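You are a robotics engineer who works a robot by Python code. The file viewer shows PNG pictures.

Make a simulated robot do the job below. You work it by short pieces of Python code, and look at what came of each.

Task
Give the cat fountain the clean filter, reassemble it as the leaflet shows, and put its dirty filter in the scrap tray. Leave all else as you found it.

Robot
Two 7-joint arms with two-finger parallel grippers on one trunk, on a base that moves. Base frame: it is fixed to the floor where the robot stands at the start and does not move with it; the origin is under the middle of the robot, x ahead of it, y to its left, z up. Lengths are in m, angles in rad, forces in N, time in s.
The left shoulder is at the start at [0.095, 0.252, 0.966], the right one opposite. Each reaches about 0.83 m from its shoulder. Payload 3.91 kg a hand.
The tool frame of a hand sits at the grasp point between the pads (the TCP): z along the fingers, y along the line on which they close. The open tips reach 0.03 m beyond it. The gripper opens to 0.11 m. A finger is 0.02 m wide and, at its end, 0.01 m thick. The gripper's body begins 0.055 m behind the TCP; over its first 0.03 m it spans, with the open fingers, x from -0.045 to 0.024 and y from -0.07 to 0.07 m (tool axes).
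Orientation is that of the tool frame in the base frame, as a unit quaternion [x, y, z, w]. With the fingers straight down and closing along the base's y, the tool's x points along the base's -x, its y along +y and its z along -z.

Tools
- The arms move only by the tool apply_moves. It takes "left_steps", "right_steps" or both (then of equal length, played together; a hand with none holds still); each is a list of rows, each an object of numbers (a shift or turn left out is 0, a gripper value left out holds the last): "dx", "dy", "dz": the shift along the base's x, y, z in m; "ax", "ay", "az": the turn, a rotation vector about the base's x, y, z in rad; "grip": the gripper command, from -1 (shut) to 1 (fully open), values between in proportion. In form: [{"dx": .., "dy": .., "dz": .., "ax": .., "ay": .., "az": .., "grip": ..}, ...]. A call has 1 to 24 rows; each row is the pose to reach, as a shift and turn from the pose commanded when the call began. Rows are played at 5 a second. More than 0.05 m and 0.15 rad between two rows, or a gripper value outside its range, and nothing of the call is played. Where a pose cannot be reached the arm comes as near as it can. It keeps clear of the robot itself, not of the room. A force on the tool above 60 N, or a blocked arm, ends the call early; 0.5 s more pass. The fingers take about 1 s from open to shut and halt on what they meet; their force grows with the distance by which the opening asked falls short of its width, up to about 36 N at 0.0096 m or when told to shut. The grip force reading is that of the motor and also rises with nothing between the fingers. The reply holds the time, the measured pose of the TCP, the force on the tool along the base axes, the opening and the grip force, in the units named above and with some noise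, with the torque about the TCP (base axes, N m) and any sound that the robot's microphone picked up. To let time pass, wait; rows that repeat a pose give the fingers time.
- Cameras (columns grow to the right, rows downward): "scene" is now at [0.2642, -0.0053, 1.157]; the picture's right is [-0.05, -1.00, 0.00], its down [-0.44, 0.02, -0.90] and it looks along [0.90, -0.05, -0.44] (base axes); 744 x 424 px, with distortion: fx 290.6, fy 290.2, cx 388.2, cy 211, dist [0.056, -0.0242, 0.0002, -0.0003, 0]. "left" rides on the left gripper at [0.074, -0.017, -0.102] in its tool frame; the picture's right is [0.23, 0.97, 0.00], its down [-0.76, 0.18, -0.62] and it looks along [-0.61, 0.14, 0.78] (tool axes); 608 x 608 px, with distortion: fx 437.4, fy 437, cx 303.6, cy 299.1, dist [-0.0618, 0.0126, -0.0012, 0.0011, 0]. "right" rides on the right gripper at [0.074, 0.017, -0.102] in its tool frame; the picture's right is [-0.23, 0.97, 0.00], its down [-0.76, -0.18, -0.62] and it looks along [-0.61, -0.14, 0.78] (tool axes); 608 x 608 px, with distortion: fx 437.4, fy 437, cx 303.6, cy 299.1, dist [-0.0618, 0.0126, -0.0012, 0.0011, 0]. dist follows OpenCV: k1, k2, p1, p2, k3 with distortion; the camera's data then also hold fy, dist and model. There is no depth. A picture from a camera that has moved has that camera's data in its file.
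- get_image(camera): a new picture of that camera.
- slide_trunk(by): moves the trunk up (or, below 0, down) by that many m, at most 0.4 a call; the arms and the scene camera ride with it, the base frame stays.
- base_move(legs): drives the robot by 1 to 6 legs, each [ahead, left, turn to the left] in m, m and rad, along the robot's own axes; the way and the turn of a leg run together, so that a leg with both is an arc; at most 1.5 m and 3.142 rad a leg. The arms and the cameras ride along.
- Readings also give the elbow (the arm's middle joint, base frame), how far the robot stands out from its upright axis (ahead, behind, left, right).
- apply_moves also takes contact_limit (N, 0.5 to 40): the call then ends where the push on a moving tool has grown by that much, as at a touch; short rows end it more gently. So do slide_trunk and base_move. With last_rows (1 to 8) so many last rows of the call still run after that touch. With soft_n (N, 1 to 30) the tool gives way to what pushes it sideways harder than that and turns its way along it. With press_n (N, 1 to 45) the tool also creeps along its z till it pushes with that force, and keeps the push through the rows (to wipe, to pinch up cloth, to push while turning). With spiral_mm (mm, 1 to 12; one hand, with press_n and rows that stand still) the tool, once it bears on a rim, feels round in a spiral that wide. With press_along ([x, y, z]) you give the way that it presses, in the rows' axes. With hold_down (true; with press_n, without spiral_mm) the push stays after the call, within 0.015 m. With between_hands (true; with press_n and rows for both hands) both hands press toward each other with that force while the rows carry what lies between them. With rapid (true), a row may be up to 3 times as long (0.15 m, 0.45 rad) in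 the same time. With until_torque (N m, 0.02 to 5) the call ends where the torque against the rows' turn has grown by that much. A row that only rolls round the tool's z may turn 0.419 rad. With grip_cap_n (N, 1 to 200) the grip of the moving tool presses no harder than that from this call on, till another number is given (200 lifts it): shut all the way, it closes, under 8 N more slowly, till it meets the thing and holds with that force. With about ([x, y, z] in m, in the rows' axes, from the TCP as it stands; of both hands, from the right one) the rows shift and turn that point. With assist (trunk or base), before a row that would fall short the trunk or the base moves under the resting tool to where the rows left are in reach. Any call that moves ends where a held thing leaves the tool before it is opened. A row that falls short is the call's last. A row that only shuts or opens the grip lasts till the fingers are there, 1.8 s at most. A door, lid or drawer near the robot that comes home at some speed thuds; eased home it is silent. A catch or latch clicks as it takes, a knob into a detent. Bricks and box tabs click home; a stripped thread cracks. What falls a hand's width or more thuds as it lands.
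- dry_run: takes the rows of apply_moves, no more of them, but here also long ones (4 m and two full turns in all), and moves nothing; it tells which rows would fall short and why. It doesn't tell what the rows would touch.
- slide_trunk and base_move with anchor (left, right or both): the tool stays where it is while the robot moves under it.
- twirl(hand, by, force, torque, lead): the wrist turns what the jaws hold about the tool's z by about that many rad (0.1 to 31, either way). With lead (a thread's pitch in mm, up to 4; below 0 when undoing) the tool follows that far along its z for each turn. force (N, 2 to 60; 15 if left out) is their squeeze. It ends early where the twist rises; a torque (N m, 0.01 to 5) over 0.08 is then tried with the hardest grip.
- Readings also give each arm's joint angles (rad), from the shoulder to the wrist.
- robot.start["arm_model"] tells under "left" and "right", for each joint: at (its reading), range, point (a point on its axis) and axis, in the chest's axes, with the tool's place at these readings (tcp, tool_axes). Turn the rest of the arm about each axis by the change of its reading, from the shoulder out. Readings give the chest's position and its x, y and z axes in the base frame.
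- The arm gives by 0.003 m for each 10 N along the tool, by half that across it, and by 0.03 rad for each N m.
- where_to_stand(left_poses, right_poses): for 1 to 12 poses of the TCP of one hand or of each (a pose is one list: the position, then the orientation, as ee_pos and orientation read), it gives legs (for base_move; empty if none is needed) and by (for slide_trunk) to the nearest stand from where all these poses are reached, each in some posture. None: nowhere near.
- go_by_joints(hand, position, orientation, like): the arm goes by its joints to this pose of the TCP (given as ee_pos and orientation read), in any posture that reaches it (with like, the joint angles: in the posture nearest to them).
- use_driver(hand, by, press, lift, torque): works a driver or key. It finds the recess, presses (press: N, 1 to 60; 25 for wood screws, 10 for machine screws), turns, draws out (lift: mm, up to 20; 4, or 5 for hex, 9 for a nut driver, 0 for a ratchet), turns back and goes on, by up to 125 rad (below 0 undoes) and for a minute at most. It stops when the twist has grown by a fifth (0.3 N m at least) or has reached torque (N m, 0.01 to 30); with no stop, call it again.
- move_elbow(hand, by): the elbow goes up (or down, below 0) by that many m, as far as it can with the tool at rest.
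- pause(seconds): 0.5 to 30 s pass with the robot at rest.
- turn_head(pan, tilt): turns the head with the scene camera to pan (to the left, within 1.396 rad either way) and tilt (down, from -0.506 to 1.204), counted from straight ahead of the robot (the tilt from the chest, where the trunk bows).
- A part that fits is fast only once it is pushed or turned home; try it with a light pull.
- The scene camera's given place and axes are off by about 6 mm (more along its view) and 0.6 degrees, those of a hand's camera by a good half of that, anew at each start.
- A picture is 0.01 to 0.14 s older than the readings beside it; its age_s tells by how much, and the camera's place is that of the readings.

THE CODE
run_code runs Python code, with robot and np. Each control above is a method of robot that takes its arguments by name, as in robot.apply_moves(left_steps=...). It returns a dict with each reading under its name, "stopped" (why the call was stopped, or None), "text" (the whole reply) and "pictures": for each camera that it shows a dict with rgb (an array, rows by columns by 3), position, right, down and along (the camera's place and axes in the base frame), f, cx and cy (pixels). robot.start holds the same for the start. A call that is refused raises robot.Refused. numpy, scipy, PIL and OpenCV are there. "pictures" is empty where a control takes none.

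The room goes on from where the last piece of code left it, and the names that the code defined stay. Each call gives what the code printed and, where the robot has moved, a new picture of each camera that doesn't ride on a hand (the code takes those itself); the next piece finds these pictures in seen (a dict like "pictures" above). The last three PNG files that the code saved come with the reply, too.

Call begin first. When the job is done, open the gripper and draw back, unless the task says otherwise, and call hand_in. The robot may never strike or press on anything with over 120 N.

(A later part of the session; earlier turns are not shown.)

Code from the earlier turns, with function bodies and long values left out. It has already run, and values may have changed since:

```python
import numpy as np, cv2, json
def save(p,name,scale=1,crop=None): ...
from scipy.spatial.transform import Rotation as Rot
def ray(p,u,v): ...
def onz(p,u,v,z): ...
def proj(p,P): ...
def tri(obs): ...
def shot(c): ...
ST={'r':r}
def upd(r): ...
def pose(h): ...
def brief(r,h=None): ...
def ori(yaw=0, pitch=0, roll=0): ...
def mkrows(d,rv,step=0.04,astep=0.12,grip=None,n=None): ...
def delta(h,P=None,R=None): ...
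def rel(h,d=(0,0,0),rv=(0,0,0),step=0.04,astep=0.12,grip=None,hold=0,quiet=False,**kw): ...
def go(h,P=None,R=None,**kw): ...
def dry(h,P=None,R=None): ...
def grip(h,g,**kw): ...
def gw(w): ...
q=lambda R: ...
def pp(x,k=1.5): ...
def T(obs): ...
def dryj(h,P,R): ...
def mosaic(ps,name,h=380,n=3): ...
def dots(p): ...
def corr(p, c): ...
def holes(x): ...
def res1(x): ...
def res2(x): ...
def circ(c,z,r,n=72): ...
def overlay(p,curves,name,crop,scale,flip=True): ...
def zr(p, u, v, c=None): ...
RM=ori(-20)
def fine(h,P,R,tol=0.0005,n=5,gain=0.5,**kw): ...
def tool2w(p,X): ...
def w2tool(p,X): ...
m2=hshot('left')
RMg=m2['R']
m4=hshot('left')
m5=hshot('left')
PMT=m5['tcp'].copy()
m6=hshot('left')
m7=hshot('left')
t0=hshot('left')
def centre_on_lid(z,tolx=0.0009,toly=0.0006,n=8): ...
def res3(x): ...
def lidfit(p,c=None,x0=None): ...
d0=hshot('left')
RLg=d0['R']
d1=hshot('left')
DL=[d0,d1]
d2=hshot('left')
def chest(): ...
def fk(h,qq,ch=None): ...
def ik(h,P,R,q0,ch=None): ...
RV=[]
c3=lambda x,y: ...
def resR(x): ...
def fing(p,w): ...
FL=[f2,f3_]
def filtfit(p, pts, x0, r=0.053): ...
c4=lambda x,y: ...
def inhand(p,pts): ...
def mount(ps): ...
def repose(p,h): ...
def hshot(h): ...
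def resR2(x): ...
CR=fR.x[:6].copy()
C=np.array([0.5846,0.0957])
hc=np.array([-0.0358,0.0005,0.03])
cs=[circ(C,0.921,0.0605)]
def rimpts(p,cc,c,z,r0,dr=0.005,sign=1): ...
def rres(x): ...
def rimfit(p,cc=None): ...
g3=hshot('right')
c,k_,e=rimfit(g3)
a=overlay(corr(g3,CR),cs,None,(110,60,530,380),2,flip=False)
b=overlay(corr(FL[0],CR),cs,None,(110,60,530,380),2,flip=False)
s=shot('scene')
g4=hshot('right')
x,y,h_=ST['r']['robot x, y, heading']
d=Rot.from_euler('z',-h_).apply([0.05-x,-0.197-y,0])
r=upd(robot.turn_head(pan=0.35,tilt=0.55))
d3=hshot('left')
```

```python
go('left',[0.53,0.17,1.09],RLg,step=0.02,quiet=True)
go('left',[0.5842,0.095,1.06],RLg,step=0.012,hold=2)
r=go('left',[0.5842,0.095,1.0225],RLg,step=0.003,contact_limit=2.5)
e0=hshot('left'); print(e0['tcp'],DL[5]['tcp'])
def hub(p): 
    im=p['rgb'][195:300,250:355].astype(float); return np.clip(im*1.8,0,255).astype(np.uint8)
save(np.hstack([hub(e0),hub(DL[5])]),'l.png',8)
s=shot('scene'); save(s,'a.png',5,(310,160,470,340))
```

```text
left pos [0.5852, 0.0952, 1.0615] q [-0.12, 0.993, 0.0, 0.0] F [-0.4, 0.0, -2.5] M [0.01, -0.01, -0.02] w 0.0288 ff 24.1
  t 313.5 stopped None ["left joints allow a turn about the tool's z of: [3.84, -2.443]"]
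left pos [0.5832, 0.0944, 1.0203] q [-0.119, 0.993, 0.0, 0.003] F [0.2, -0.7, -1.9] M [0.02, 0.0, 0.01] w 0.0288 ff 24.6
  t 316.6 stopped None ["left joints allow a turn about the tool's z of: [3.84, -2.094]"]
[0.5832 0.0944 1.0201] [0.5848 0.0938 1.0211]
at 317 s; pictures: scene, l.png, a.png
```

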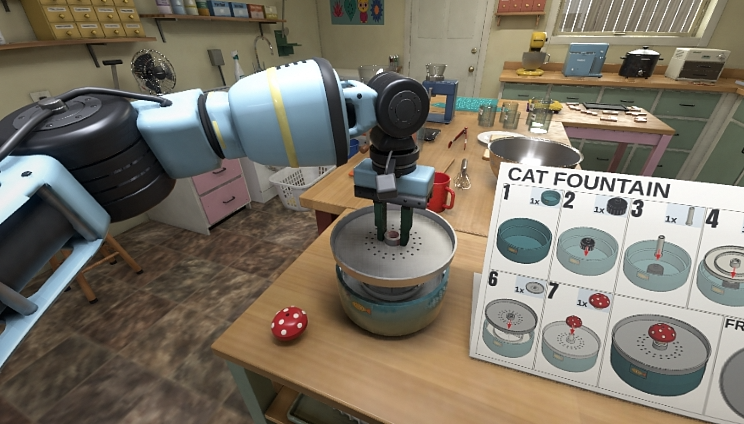

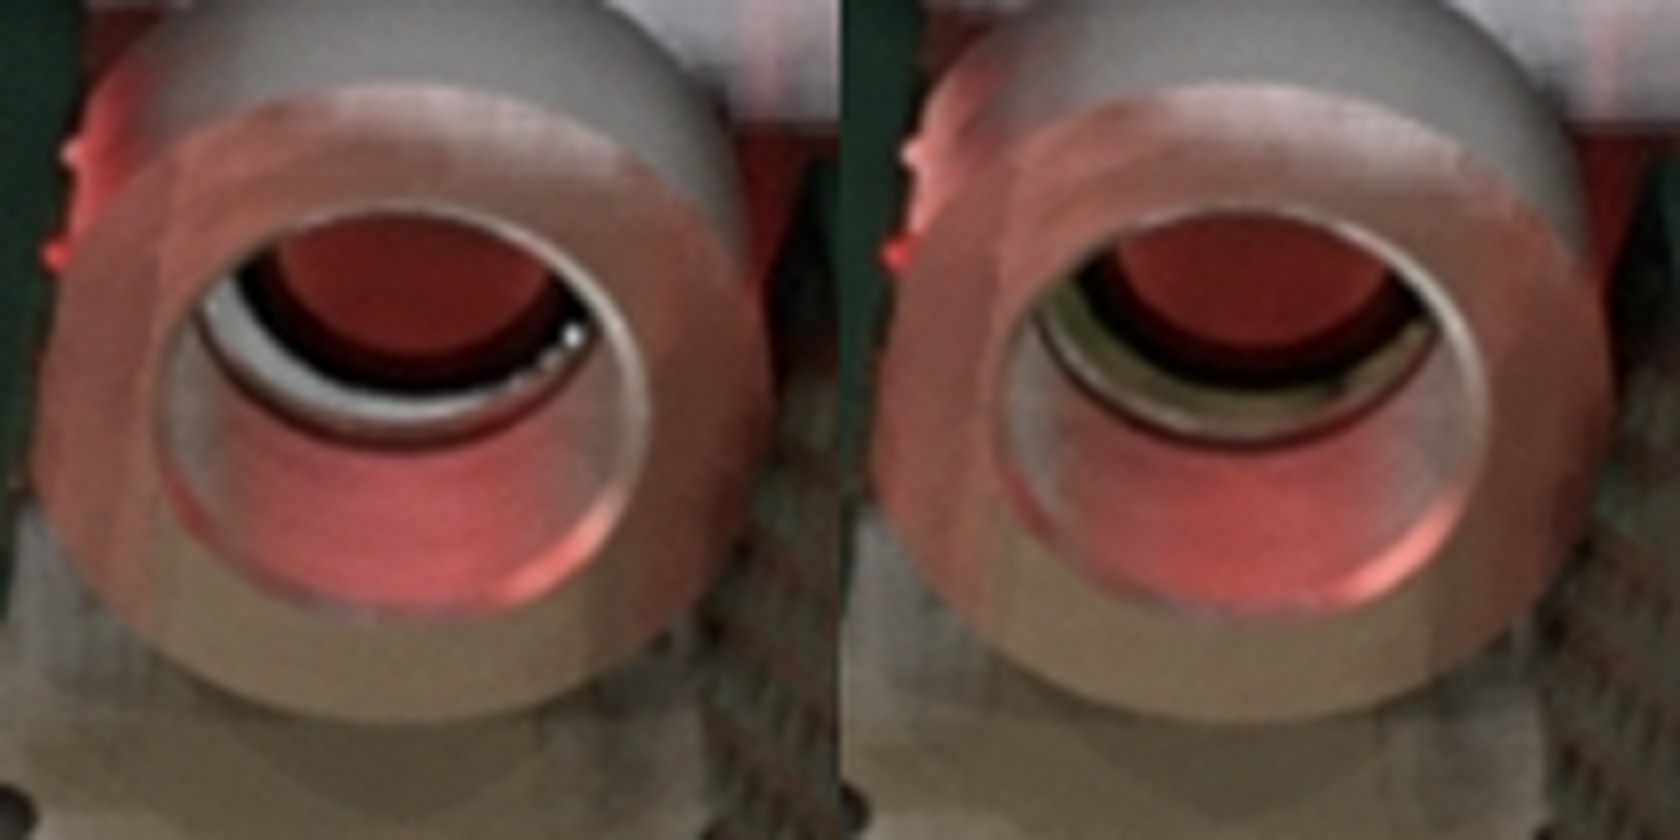

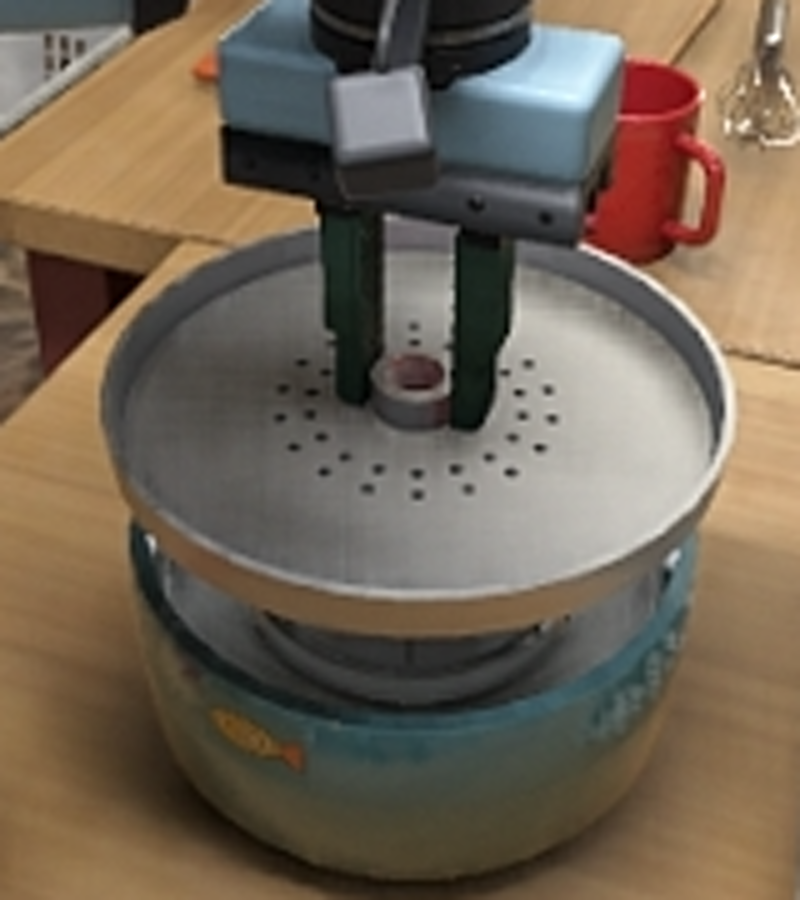

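```python
r=rel('left',[0,0.0005,-0.012],step=0.001,contact_limit=3)
e1=hshot('left')
if not r['stopped']:
    r=rel('left',[0,0,-0.022],step=0.002,contact_limit=3)
e2=hshot('left'); print(e1['tcp'],e2['tcp'])
save(np.hstack([e1['rgb'][150:350,210:390],e2['rgb'][150:350,210:390],d1['rgb'][150:350,210:390]]),'l.png',3.3)
```

```text
left pos [0.5823, 0.0947, 1.0097] q [-0.12, 0.993, -0.002, 0.003] F [1.6, 0.5, -0.5] M [0.0, -0.06, -0.02] w 0.0284 ff 24.1
  t 320.1 stopped None ["left joints allow a turn about the tool's z of: [3.84, -2.094]"]
left pos [0.5824, 0.0945, 0.9879] q [-0.12, 0.993, -0.001, 0.002] F [0.3, 0.3, -1.6] M [0.01, -0.02, -0.02] w 0.0283 ff 23.7
  t 323.1 stopped None ["left joints allow a turn about the tool's z of: [3.84, -2.094]"]
[0.5823 0.0947 1.0097] [0.5824 0.0945 0.9879]
at 324 s; pictures: scene, l.png
```

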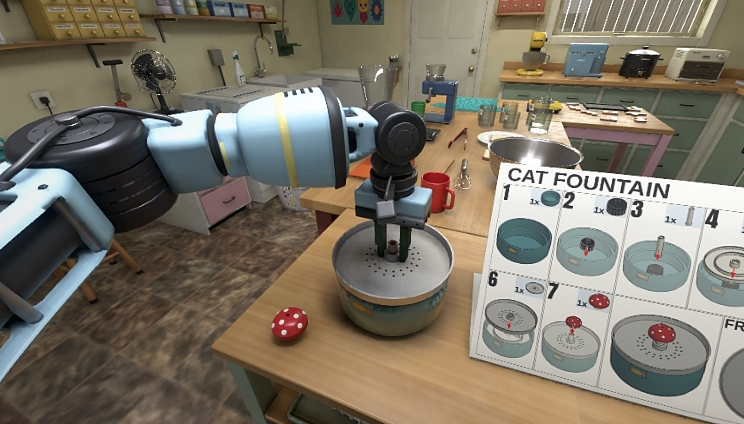

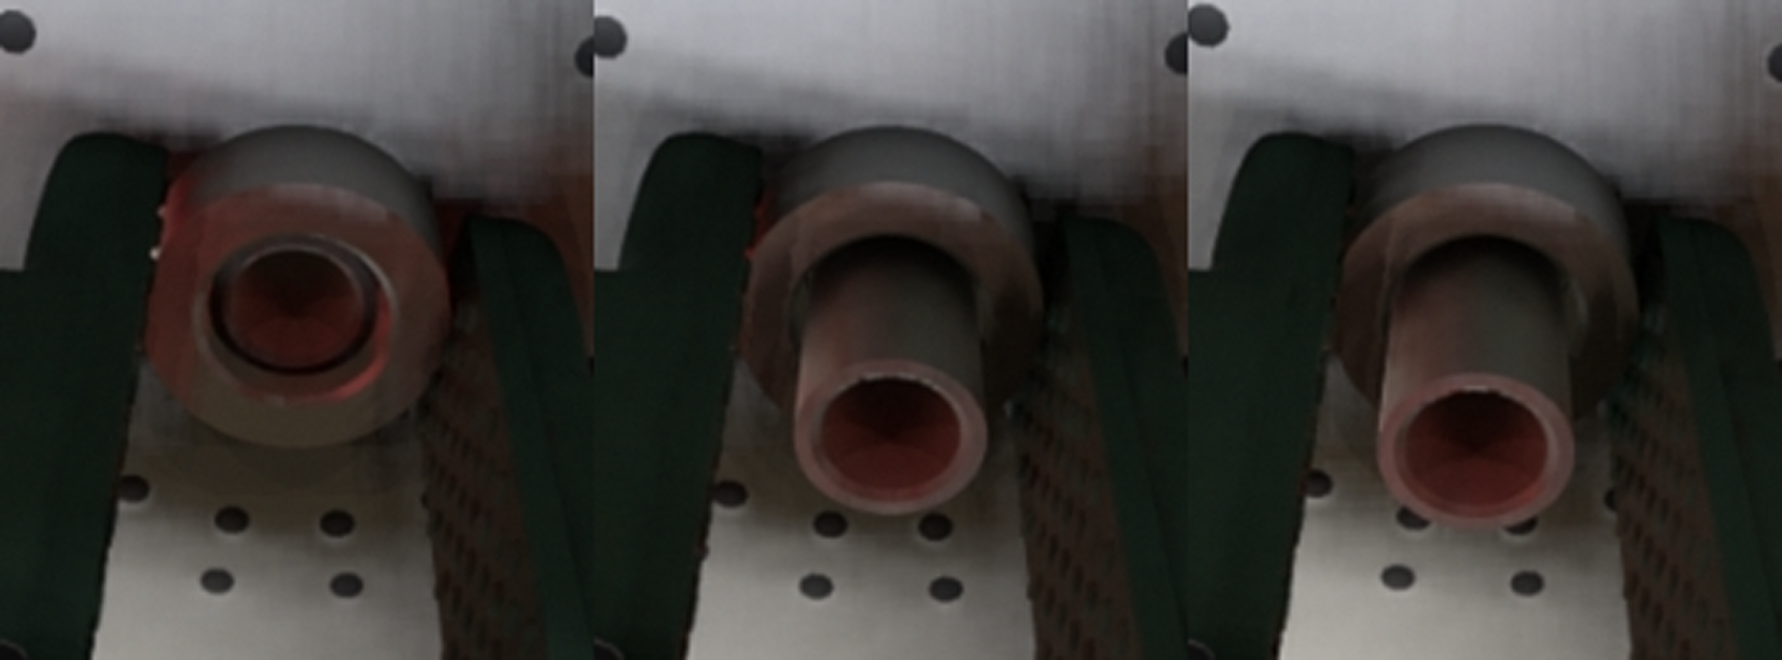

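```python
r=rel('left',[0.0005,0,-0.013],step=0.001,contact_limit=3.5)
e3=hshot('left'); brief(ST['r'],'left'); print(lidfit(e3),lidfit(d0))
save(np.hstack([e3['rgb'][100:350,160:440],d0['rgb'][100:350,160:440]]),'l.png',3)
s=shot('scene'); save(s,'a.png',5,(310,180,470,340))
```

```text
left pos [0.5837, 0.0951, 0.9797] q [-0.119, 0.993, 0.001, 0.002] F [0.8, 0.6, 1.2] M [0.1, 0.01, -0.07] w 0.0281 ff 22.9
  t 326.8 stopped stopped in row 13 (left hand): the force on the tool changed by as much as was asked; the commanded pose now lies on the row's line, as far along as the tool got ["left joints allow a turn about the tool's z of: [3.84, -2.094]", "stopped in row 13 (left hand): the force on the tool changed by as much as was asked; the commanded pose now lies on the row's line, as far along as the tool got"]
left pos [0.5837, 0.0951, 0.9797] q [-0.119, 0.993, 0.001, 0.002] F [0.0, 0.3, -0.4] M [0.03, 0.06, -0.05] w 0.0281 ff 23.1
  t 327.3 stopped None []
(array([0.5839, 0.0951, 0.9482, 0.2893]), 20, 0.1) (array([0.5837, 0.0956, 0.9471, 0.232 ]), 20, 0.09)
at 327 s; pictures: scene, l.png, a.png
```

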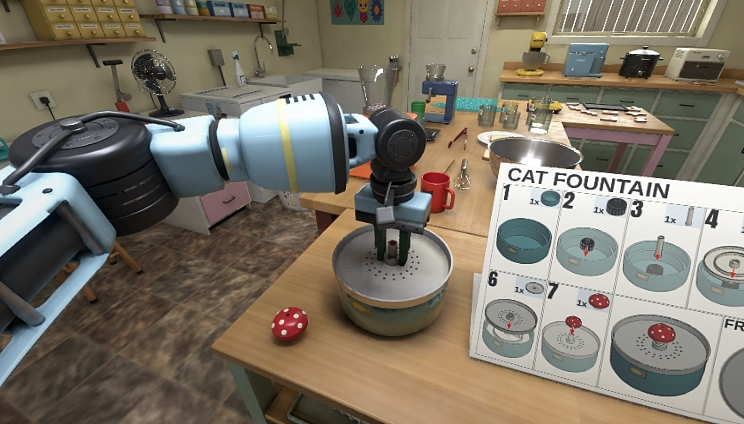

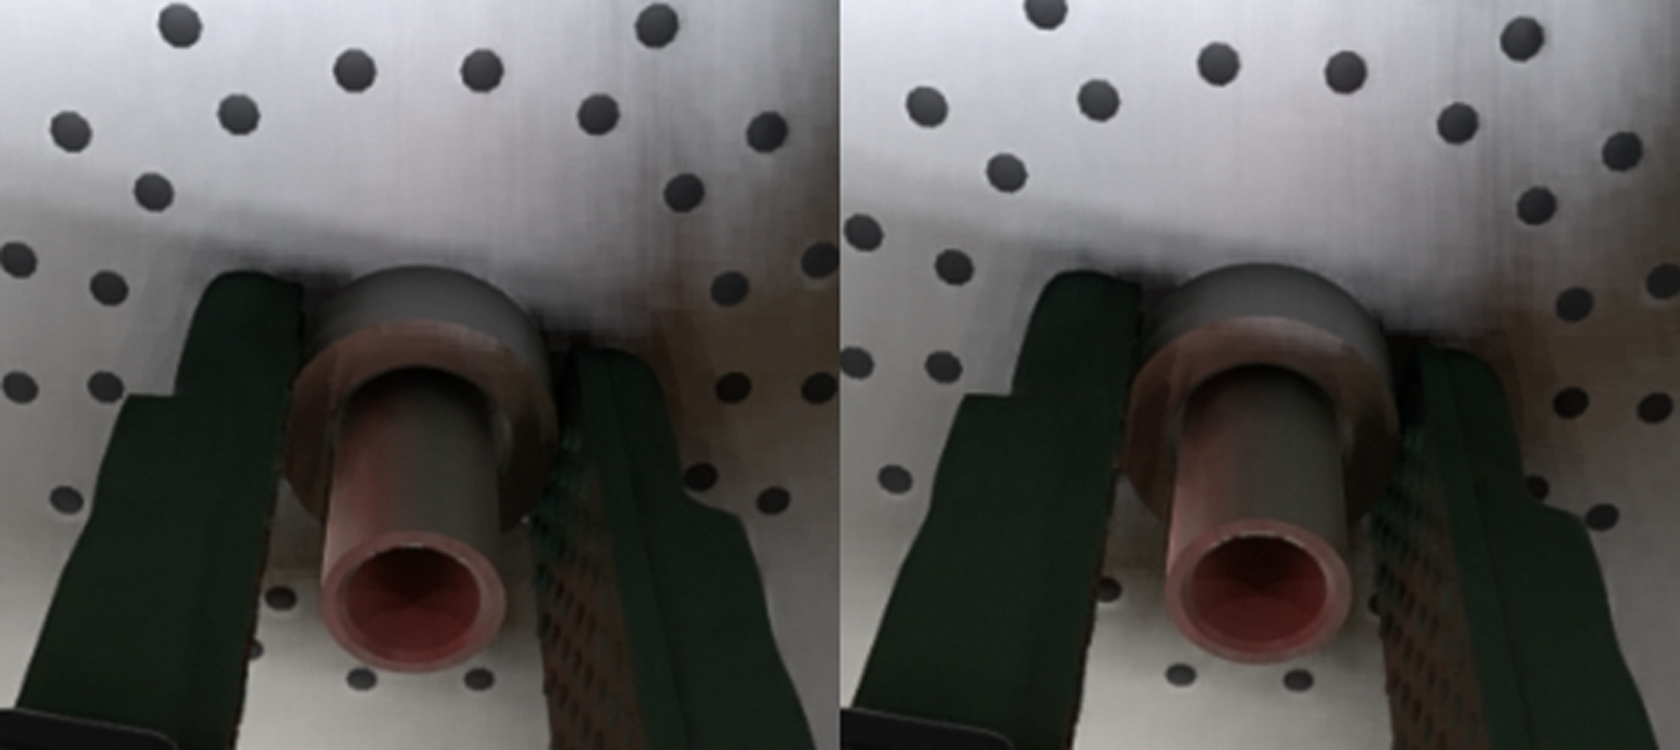

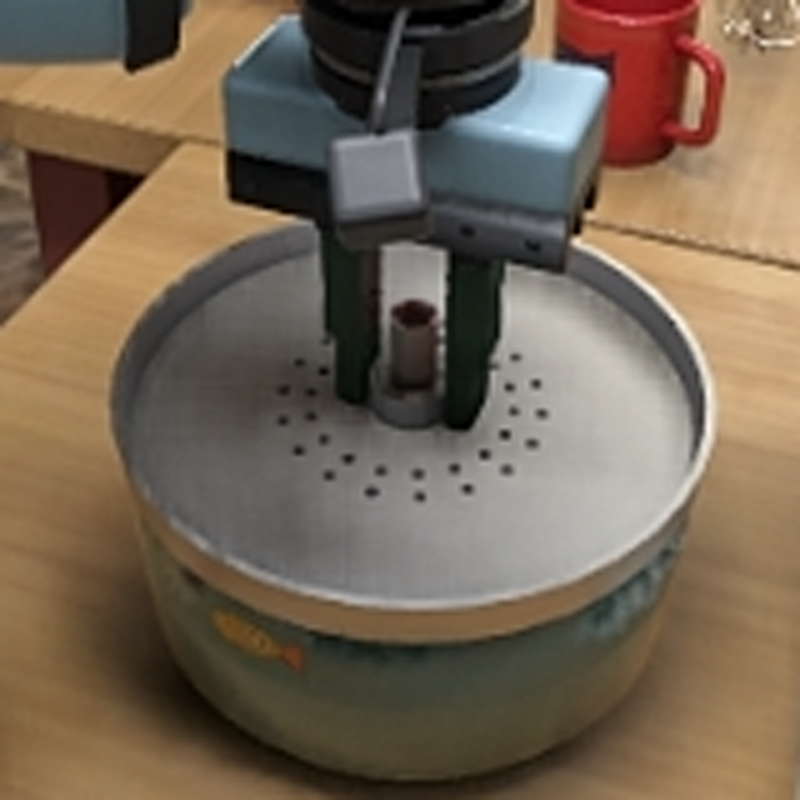

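```python
for i in range(4):
    r=rel('left',[0,0,-0.0006],hold=3)
    if r['left_force'][2]>3.5: break
rel('left',[0,0,0.0012],hold=1)
r=upd(robot.apply_moves(left_steps=[{'grip':gw(w)} for w in (0.028,0.032,0.038,0.048)])); brief(r,'left')
rel('left',[0,0,0.02],step=0.005,quiet=True)
rel('left',[0,0,0.05],step=0.015,quiet=True)
go('left',[0.53,0.085,1.06],ori(14,15),quiet=True,grip=gw(0.085))
go('left',t0['tcp'],t0['R'],step=0.02,hold=2)
t1=hshot('left'); print(lidfit(t1,x0=np.r_[C,0.947,0.29]),lidfit(t0))
save(np.hstack([t1['rgb'][:330,50:500][::-1,::-1],t0['rgb'][:330,50:500][::-1,::-1]]),'l.png',2)
save(np.hstack([t1['rgb'][165:285,220:330][::-1,::-1],t0['rgb'][165:285,220:330][::-1,::-1]]),'l2.png',7)
```

```text
left pos [0.5837, 0.0952, 0.9797] q [-0.119, 0.993, 0.001, 0.002] F [1.3, 0.8, -0.1] M [0.08, 0.03, -0.03] w 0.0281 ff 23.3
  t 328.2 stopped None ["left joints allow a turn about the tool's z of: [3.84, -2.094]"]
left pos [0.5837, 0.0952, 0.9797] q [-0.119, 0.993, 0.001, 0.002] F [0.6, 0.3, 1.9] M [0.07, 0.04, -0.07] w 0.0281 ff 22.8
  t 329.1 stopped None ["left joints allow a turn about the tool's z of: [3.84, -2.094]"]
left pos [0.5837, 0.0952, 0.9797] q [-0.119, 0.993, 0.001, 0.002] F [0.4, 0.0, 2.4] M [0.07, 0.02, -0.08] w 0.0281 ff 23.7
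  t 330.0 stopped None ["left joints allow a turn about the tool's z of: [3.84, -2.094]"]
left pos [0.5837, 0.0952, 0.9797] q [-0.119, 0.993, 0.001, 0.002] F [0.0, 1.1, 4.1] M [0.06, 0.05, -0.07] w 0.0281 ff 23.3
  t 330.9 stopped None ["left joints allow a turn about the tool's z of: [3.84, -2.094]"]
left pos [0.5837, 0.0952, 0.9797] q [-0.119, 0.993, 0.001, 0.002] F [-0.1, -0.1, 1.8] M [0.06, 0.05, -0.07] w 0.0281 ff 23.4
  t 331.4 stopped None ["left joints allow a turn about the tool's z of: [3.84, -2.094]"]
left pos [0.5836, 0.0951, 0.9797] q [-0.119, 0.993, 0.001, 0.002] F [-0.2, -0.3, 1.0] M [-0.03, 0.01, 0.01] w 0.0482 ff 0.1
  t 333.4 stopped None ["left joints allow a turn about the tool's z of: [3.84, -2.094]"]
left pos [0.4926, 0.0805, 1.0408] q [-0.118, 0.958, 0.034, 0.261] F [0.0, 0.4, 0.5] M [-0.01, 0.02, 0.02] w 0.0855 ff 0.2
  t 337.9 stopped None ["left joints allow a turn about the tool's z of: [4.363, -1.571]"]
(array([0.5838, 0.0955, 0.9484, 0.2902]), 28, 0.17) (array([0.5839, 0.0963, 0.9476, 0.2321]), 31, 0.28)
at 338 s; pictures: scene, l.png, l2.png
```

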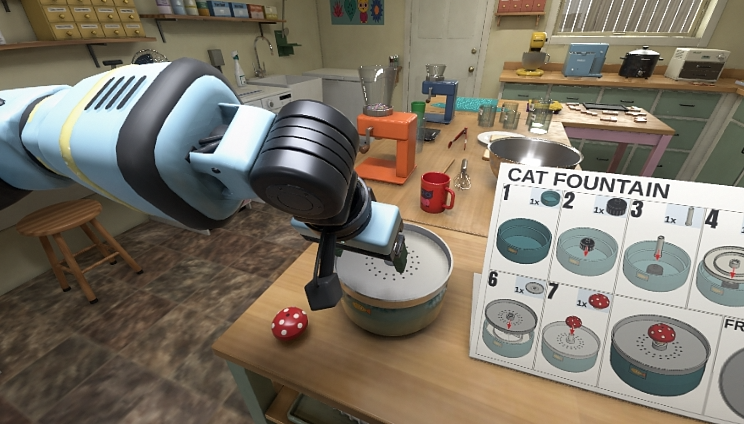

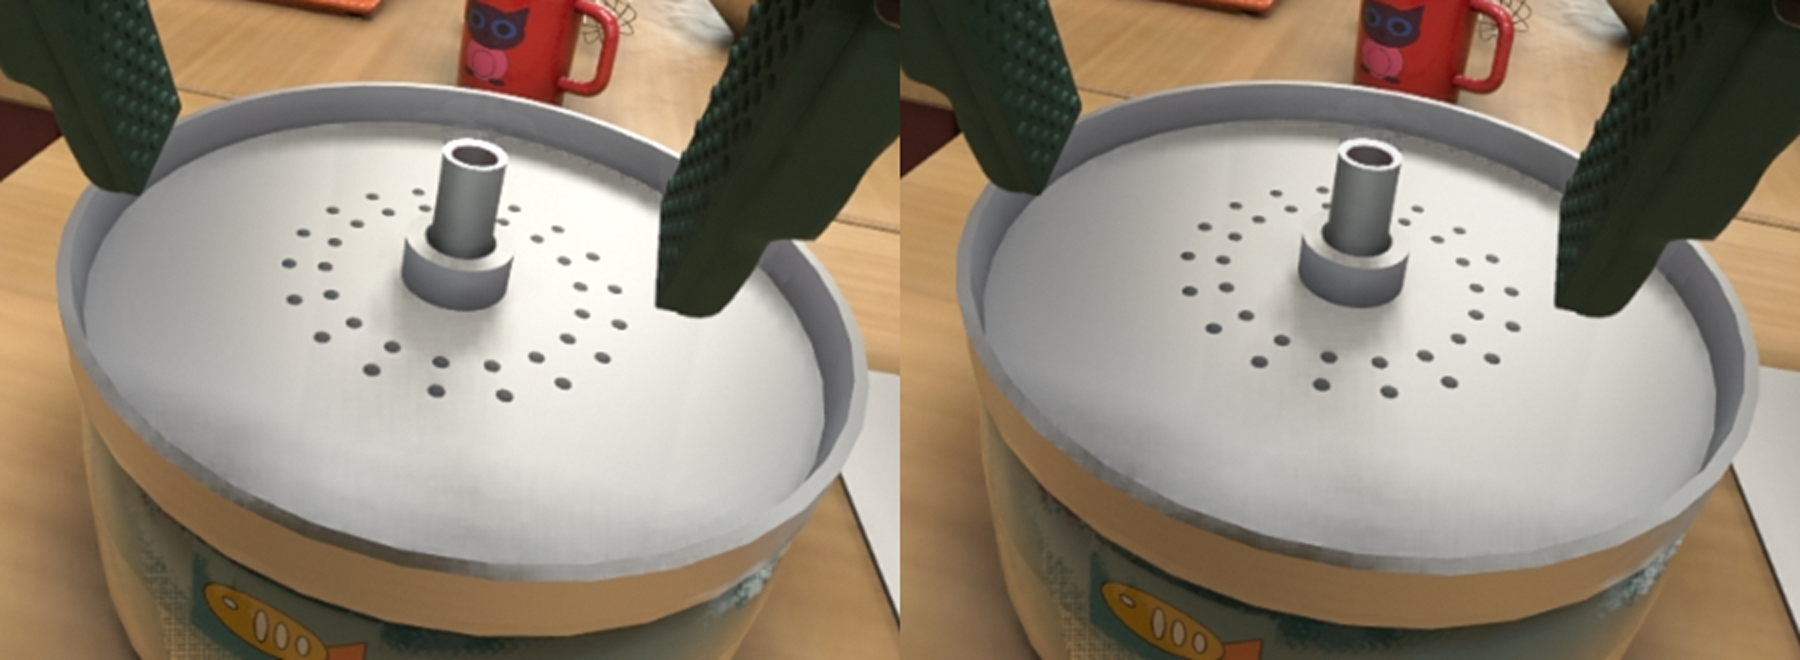

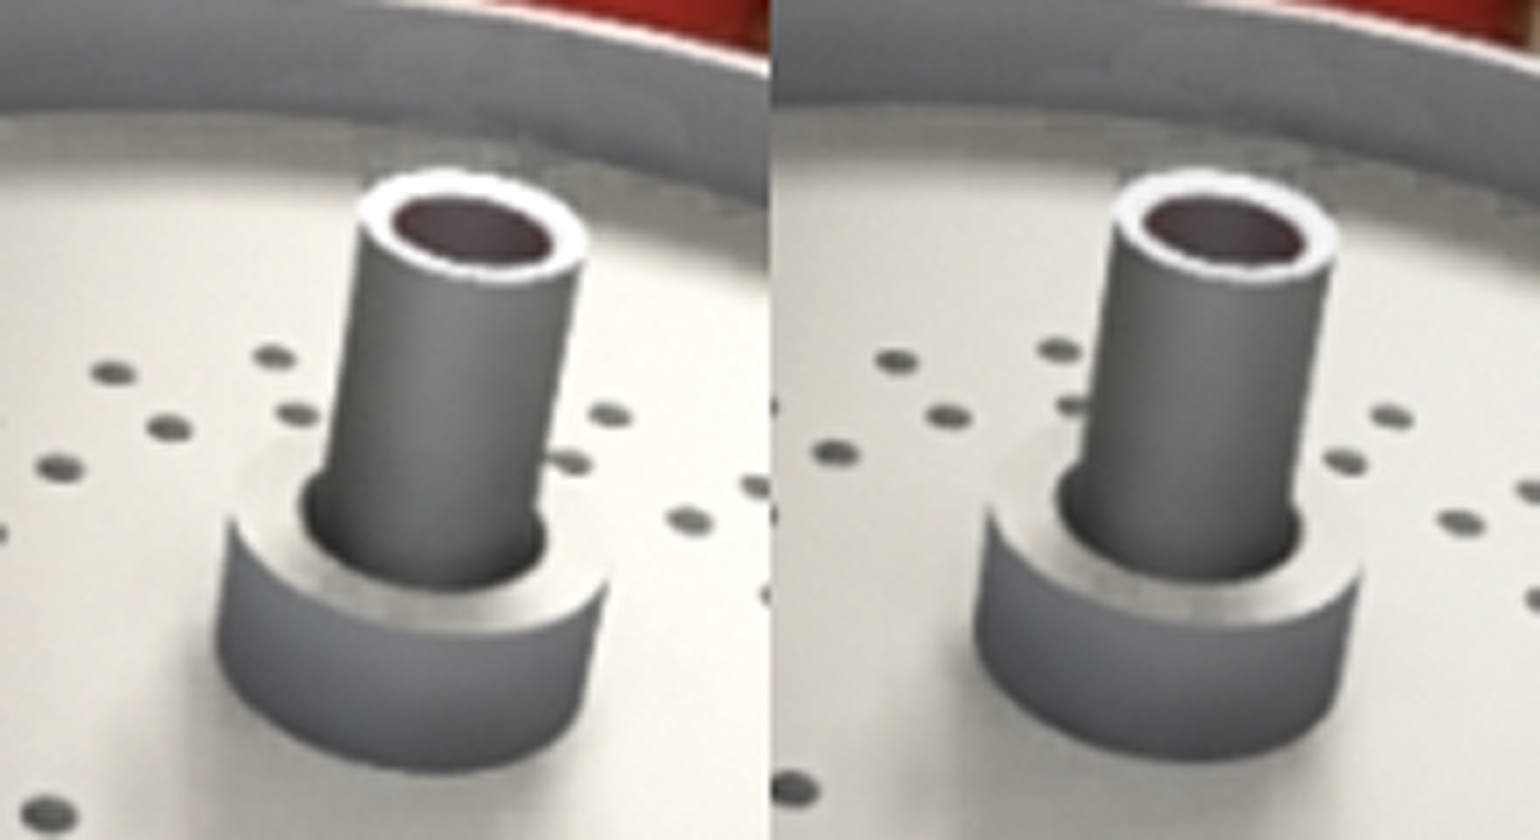

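```python
go('left',[0.46,0.14,1.06],ori(0,10),step=0.025,quiet=True)
go('left',[PMT[0],PMT[1],1.02],RMg,step=0.025,quiet=True)
go('left',m7['tcp'],RMg,step=0.015,hold=2)
n0=hshot('left')
save(np.hstack([n0['rgb'][:400,100:520][::-1,::-1],m7['rgb'][:400,100:520][::-1,::-1]]),'l.png',2)
```

```text
left pos [0.4226, 0.191, 0.9507] q [0.175, 0.985, -0.001, 0.002] F [0.0, -0.7, 0.6] M [-0.02, -0.03, 0.0] w 0.0855 ff 0.0
  t 342.4 stopped None ["left joints allow a turn about the tool's z of: [3.316, -2.618]"]
at 343 s; pictures: scene, l.png
```

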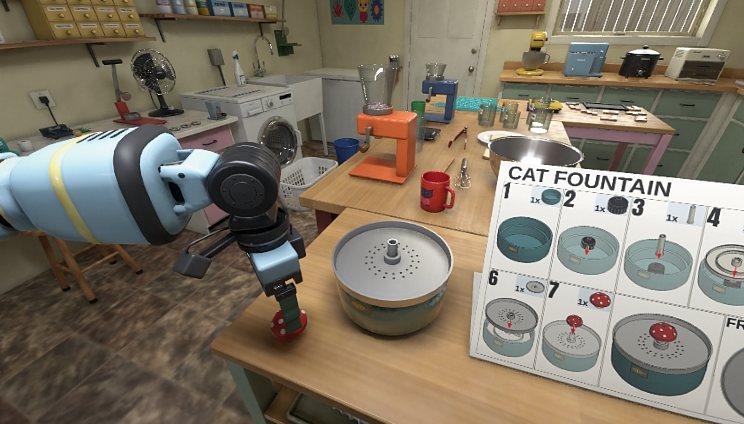

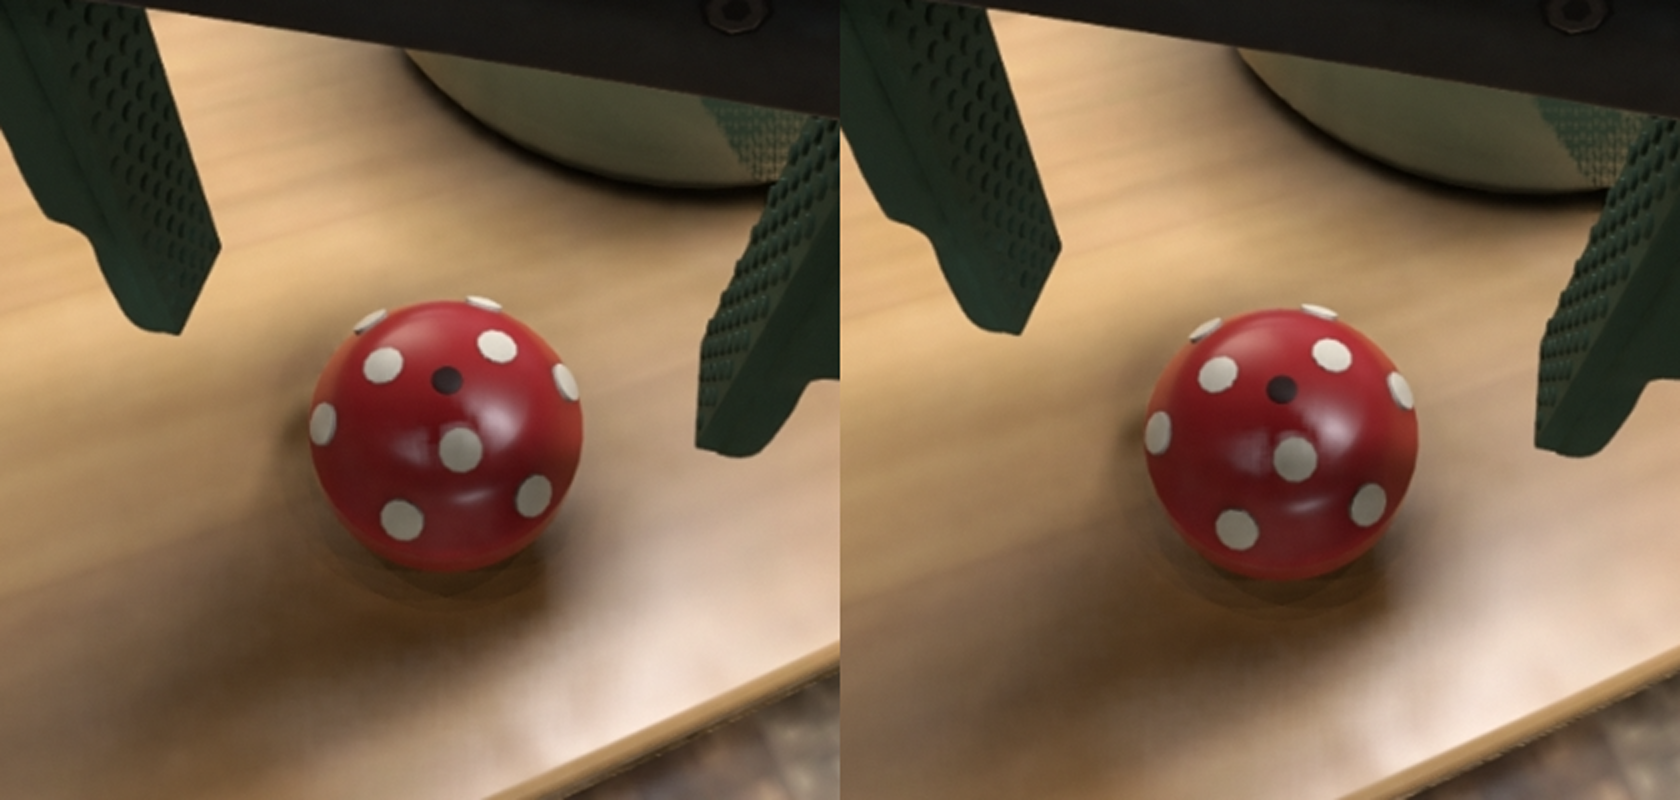

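```python
def spots(p,guess,win=22):
    im=p['rgb'].astype(float); out=[]
    for gx,gy in guess:
        x0,y0=int(gx-win),int(gy-win); pa=im[y0:y0+2*win+1,x0:x0+2*win+1]
        m=((pa[...,1]+1)/(pa[...,0]+1)>0.68).astype(np.uint8); m=cv2.morphologyEx(m,cv2.MORPH_OPEN,np.ones((3,3)))
        n,lab,st,ce=cv2.connectedComponentsWithStats(m)
        j=1+np.argmin([np.hypot(*(ce[i]-win)) for i in range(1,n)]); out.append(ce[j]+[x0,y0])
    return np.array(out)
un=lambda x,y:(519-pp(x,2),399-pp(y,2))
G=[un(460,275),un(376,376),un(564,345),un(352,172),un(511,149)]
S0=spots(m2,G); print(S0, spots(m5,G)-S0)
go('left',[PMT[0],PMT[1],0.905],RMg,step=0.008,contact_limit=3)
go('left',[PMT[0],PMT[1],0.8925],RMg,step=0.002,contact_limit=3)
n1=hshot('left'); print(spots(n1,G)-S0)
save(np.hstack([n1['rgb'][100:400,100:520][::-1,::-1],m6['rgb'][100:400,100:520][::-1,::-1]]),'l.png',2)
```

```text
[[289.08137931 261.48      ]
 [331.1097561  211.29539295]
 [237.18901454 226.54281099]
 [336.96212121 317.04761905]
 [263.92485549 324.97976879]] [[-0.14028159  0.07689424]
 [-0.13027593 -0.15312209]
 [-0.10718148  0.11349016]
 [-0.60597272  0.40945752]
 [-0.72209051 -1.38069045]]
left pos [0.4245, 0.1886, 0.9053] q [0.174, 0.985, -0.005, -0.003] F [-0.4, -1.1, -0.2] M [0.01, -0.01, 0.01] w 0.0855 ff 0.0
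  t 345.2 stopped None ["left joints allow a turn about the tool's z of: [3.316, -2.618]"]
left pos [0.4239, 0.1896, 0.8931] q [0.174, 0.985, -0.005, -0.003] F [0.3, 0.0, -0.9] M [0.01, 0.0, 0.05] w 0.0855 ff 0.0
  t 346.9 stopped None ["left joints allow a turn about the tool's z of: [3.316, -2.618]"]
[[ 1.74855266 -5.88408163]
 [ 1.5185749  -5.48613629]
 [ 2.37832553 -5.37614432]
 [-0.33290773 -3.63975388]
 [ 1.64223312 -6.313946  ]]
at 347 s; pictures: scene, l.png
```

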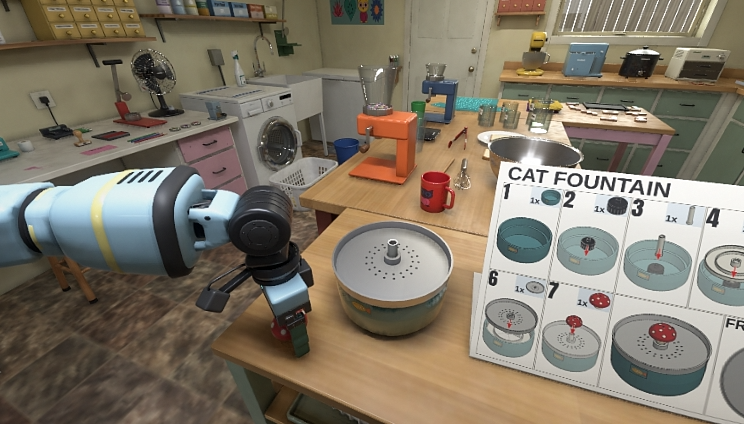

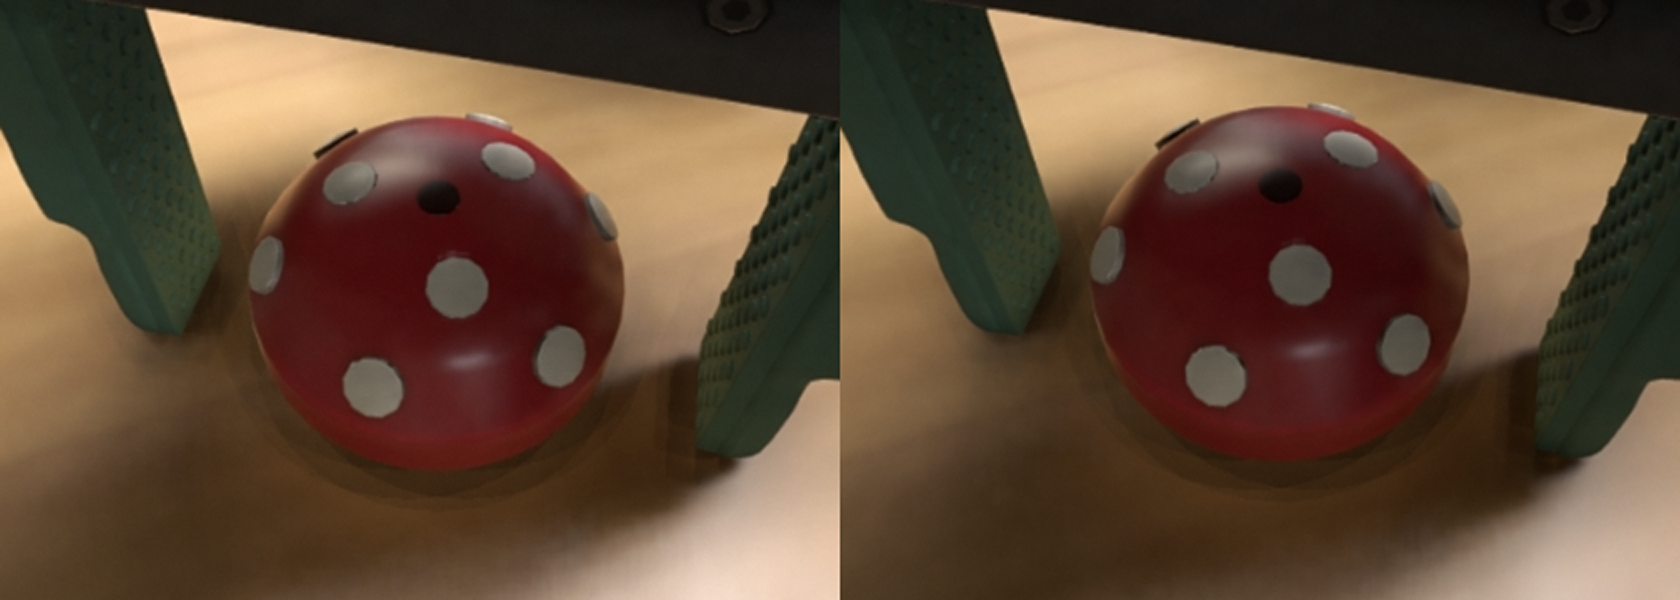

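```python
d,rv=delta('left',[PMT[0]-0.0008,PMT[1]+0.0008,0.8920],RM)
rel('left',d,rv*0.8,hold=2,contact_limit=3)
n1=hshot('left'); print(spots(n1,G)[:3]-S0[:3])
grip('left',gw(0.064))
grip('left',-1,grip_cap_n=22)
n2=hshot('left'); brief(ST['r'],'left'); print(spots(n2,G)[:3]-S0[:3])
rel('left',[0,0,0.015],step=0.004,quiet=True)
rel('left',[0,0,0.14],step=0.025)
n3=hshot('left'); print(spots(n3,G)[:3]-S0[:3])
save(np.hstack([n3['rgb'][100:400,100:520][::-1,::-1],m4['rgb'][100:400,100:520][::-1,::-1]]),'l.png',2)
```

```text
left pos [0.4238, 0.1892, 0.8903] q [0.173, 0.985, 0.0, 0.003] F [0.2, -1.2, -0.3] M [0.03, -0.01, 0.01] w 0.0855 ff 0.0
  t 348.2 stopped None ["left joints allow a turn about the tool's z of: [3.316, -2.618]"]
[[ 2.74592993  0.11437751]
 [ 2.83252578 -0.36250705]
 [ 2.23381504 -0.06853446]]
left pos [0.4237, 0.1892, 0.8903] q [0.173, 0.985, 0.0, 0.003] F [-0.6, 0.3, 0.2] M [-0.02, 0.04, 0.02] w 0.0644 ff 0.0
  t 349.7 stopped None ["left joints allow a turn about the tool's z of: [3.316, -2.618]"]
left pos [0.4237, 0.1892, 0.8903] q [0.173, 0.985, 0.0, 0.003] F [-0.4, 0.4, 0.5] M [0.0, -0.03, 0.0] w 0.055 ff 19.7
  t 350.5 stopped None ["left joints allow a turn about the tool's z of: [3.316, -2.618]"]
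left pos [0.4237, 0.1892, 0.8903] q [0.173, 0.985, 0.0, 0.003] F [0.0, -0.6, 0.8] M [-0.02, -0.01, -0.02] w 0.055 ff 19.3
  t 351.0 stopped None []
[[ 0.9623293   0.28556291]
 [ 0.99494189 -0.43230571]
 [ 0.14804616  0.30223694]]
left pos [0.4259, 0.1901, 1.0469] q [0.173, 0.985, -0.001, 0.002] F [0.4, -0.3, 1.0] M [0.04, 0.01, 0.03] w 0.0542 ff 19.8
  t 353.9 stopped None ["left joints allow a turn about the tool's z of: [3.316, -2.618]"]
[[ 0.89728736  0.25733333]
 [ 1.13855699 -0.63277487]
 [ 0.21441225  0.34659711]]
at 354 s; pictures: scene, l.png
```

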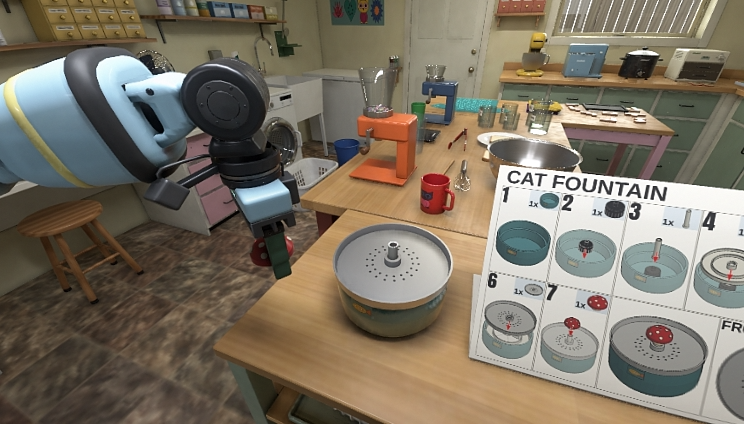

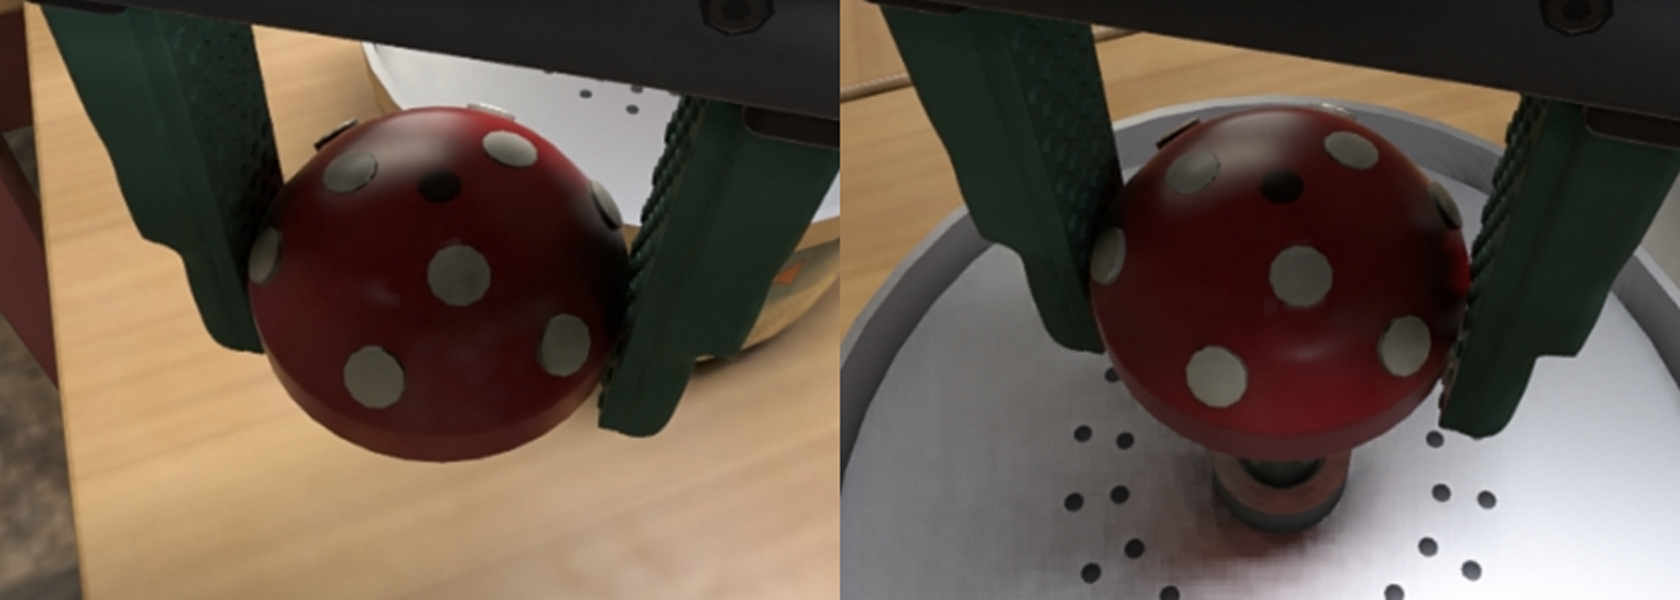

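```python
lf=lidfit(m2)[0]; Ts=w2tool(m2,[lf[0]+0.0002,lf[1],lf[2]+0.021]); print(Ts)
RM2=n2['R']
go('left',[0.585,0.096,1.045],RM2,step=0.02,hold=1)
go('left',[0.585,0.096,1.021],RM2,step=0.004,contact_limit=2.5)
def moff():
    p=hshot('left'); lf,n_,e=lidfit(p,x0=np.r_[C,0.9475,0.29]); tube=lf[:2]+[0.001,0.00024]
    s_=tool2w(p,Ts); return p,tube-s_[:2],s_[2]-(lf[2]+0.021),n_,e
for i in range(7):
    p,off,hh,n_,e=moff(); print(np.round(off*1000,1),round(hh,4),p['tcp'],n_,e,np.round(np.degrees((p['R']*RM2.inv()).as_rotvec()),2))
    if np.linalg.norm(off)<0.0006: break
    rel('left',np.r_[0.45*off,0],hold=1,quiet=True)
save(p['rgb'][:400,100:520][::-1,::-1].copy(),'l.png',2)
s=shot('scene'); save(s,'a.png',8,(350,195,440,285))
```

```text
[0.00029112 0.00005001 0.0314002 ]
left pos [0.5815, 0.0966, 1.0456] q [0.173, 0.985, -0.001, 0.002] F [0.0, -0.2, -0.3] M [0.0, -0.03, -0.01] w 0.0542 ff 19.8
  t 356.9 stopped None ["left joints allow a turn about the tool's z of: [3.316, -2.793]"]
left pos [0.5859, 0.0942, 1.0205] q [0.173, 0.985, 0.0, 0.003] F [-1.0, 0.8, 0.4] M [-0.01, -0.01, 0.02] w 0.0542 ff 19.2
  t 358.8 stopped None ["left joints allow a turn about the tool's z of: [3.316, -2.793]"]
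[-2.  1.] 0.0206 [0.5859 0.0941 1.0205] 21 0.09 [0. 0. 0.]
[-1.1  0.7] 0.0203 [0.5863 0.0946 1.0203] 19 0.05 [0. 0. 0.]
[-1.   0.7] 0.0204 [0.5863 0.0946 1.0203] 21 0.08 [0. 0. 0.]
[-1.   0.7] 0.0204 [0.5863 0.0946 1.0203] 21 0.08 [0. 0. 0.]
[0.3 0.3] 0.0202 [0.5845 0.0952 1.0204] 21 0.09 [0. 0. 0.]
at 363 s; pictures: scene, l.png, a.png
```

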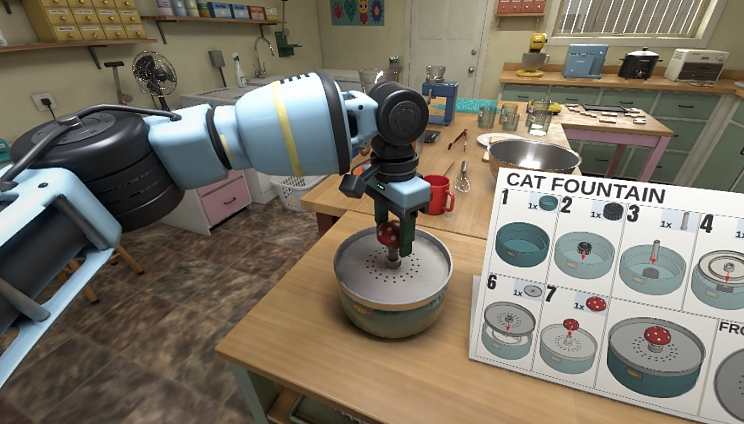

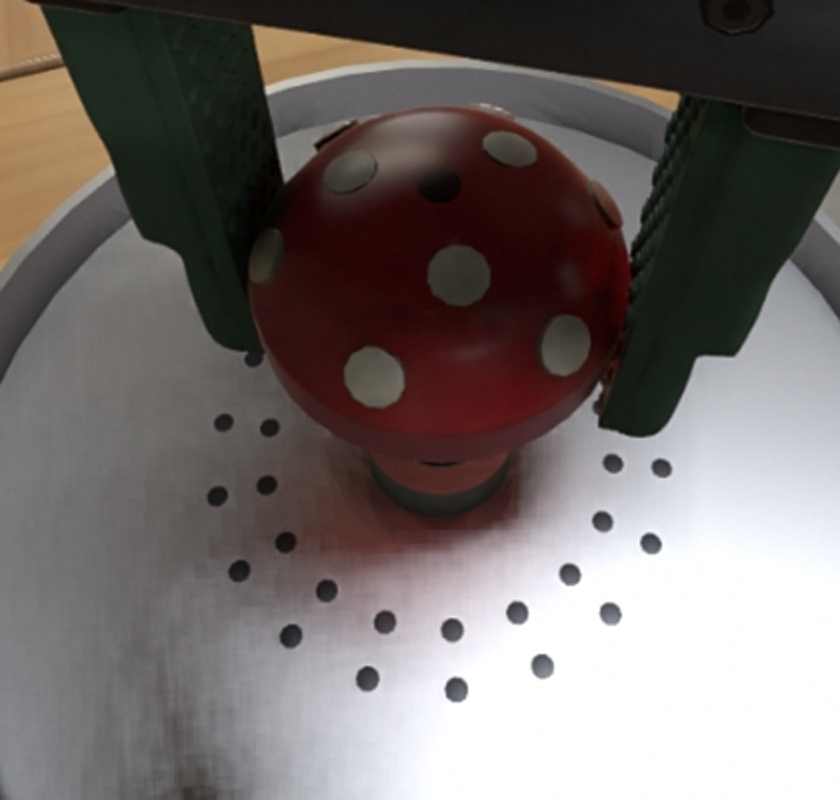

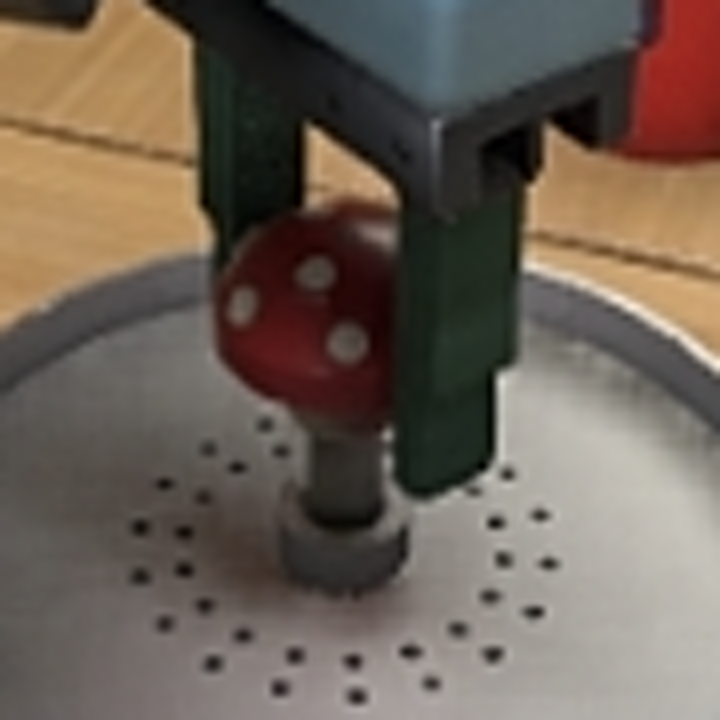

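```python
r=rel('left',[0,0,-0.021],step=0.001,contact_limit=4)
p,off,hh,n_,e=moff(); print(np.round(off*1000,1),'height above seat',round(hh,4),p['tcp']); brief(ST['r'],'left'); print(spots(p,G)[:3]-S0[:3])
save(np.hstack([p['rgb'][:400,100:520][::-1,::-1],m2['rgb'][:400,100:520][::-1,::-1]]),'l.png',2)
```

```text
left pos [0.5849, 0.097, 0.9999] q [0.173, 0.985, 0.0, 0.003] F [-0.7, 0.0, -0.6] M [-0.01, -0.01, 0.01] w 0.0542 ff 19.0
  t 368.0 stopped None ["left joints allow a turn about the tool's z of: [3.316, -2.967]"]
[ 0.3 -0.1] height above seat -0.0005 [0.5849 0.0969 0.9999]
left pos [0.5849, 0.0969, 0.9999] q [0.173, 0.985, 0.0, 0.003] F [0.1, 0.4, -0.3] M [0.05, -0.03, 0.04] w 0.0542 ff 19.6
  t 368.5 stopped None []
[[ 1.01765783  0.14035763]
 [ 1.00495375 -0.53830793]
 [ 0.19268893  0.21744138]]
at 369 s; pictures: scene, l.png
```

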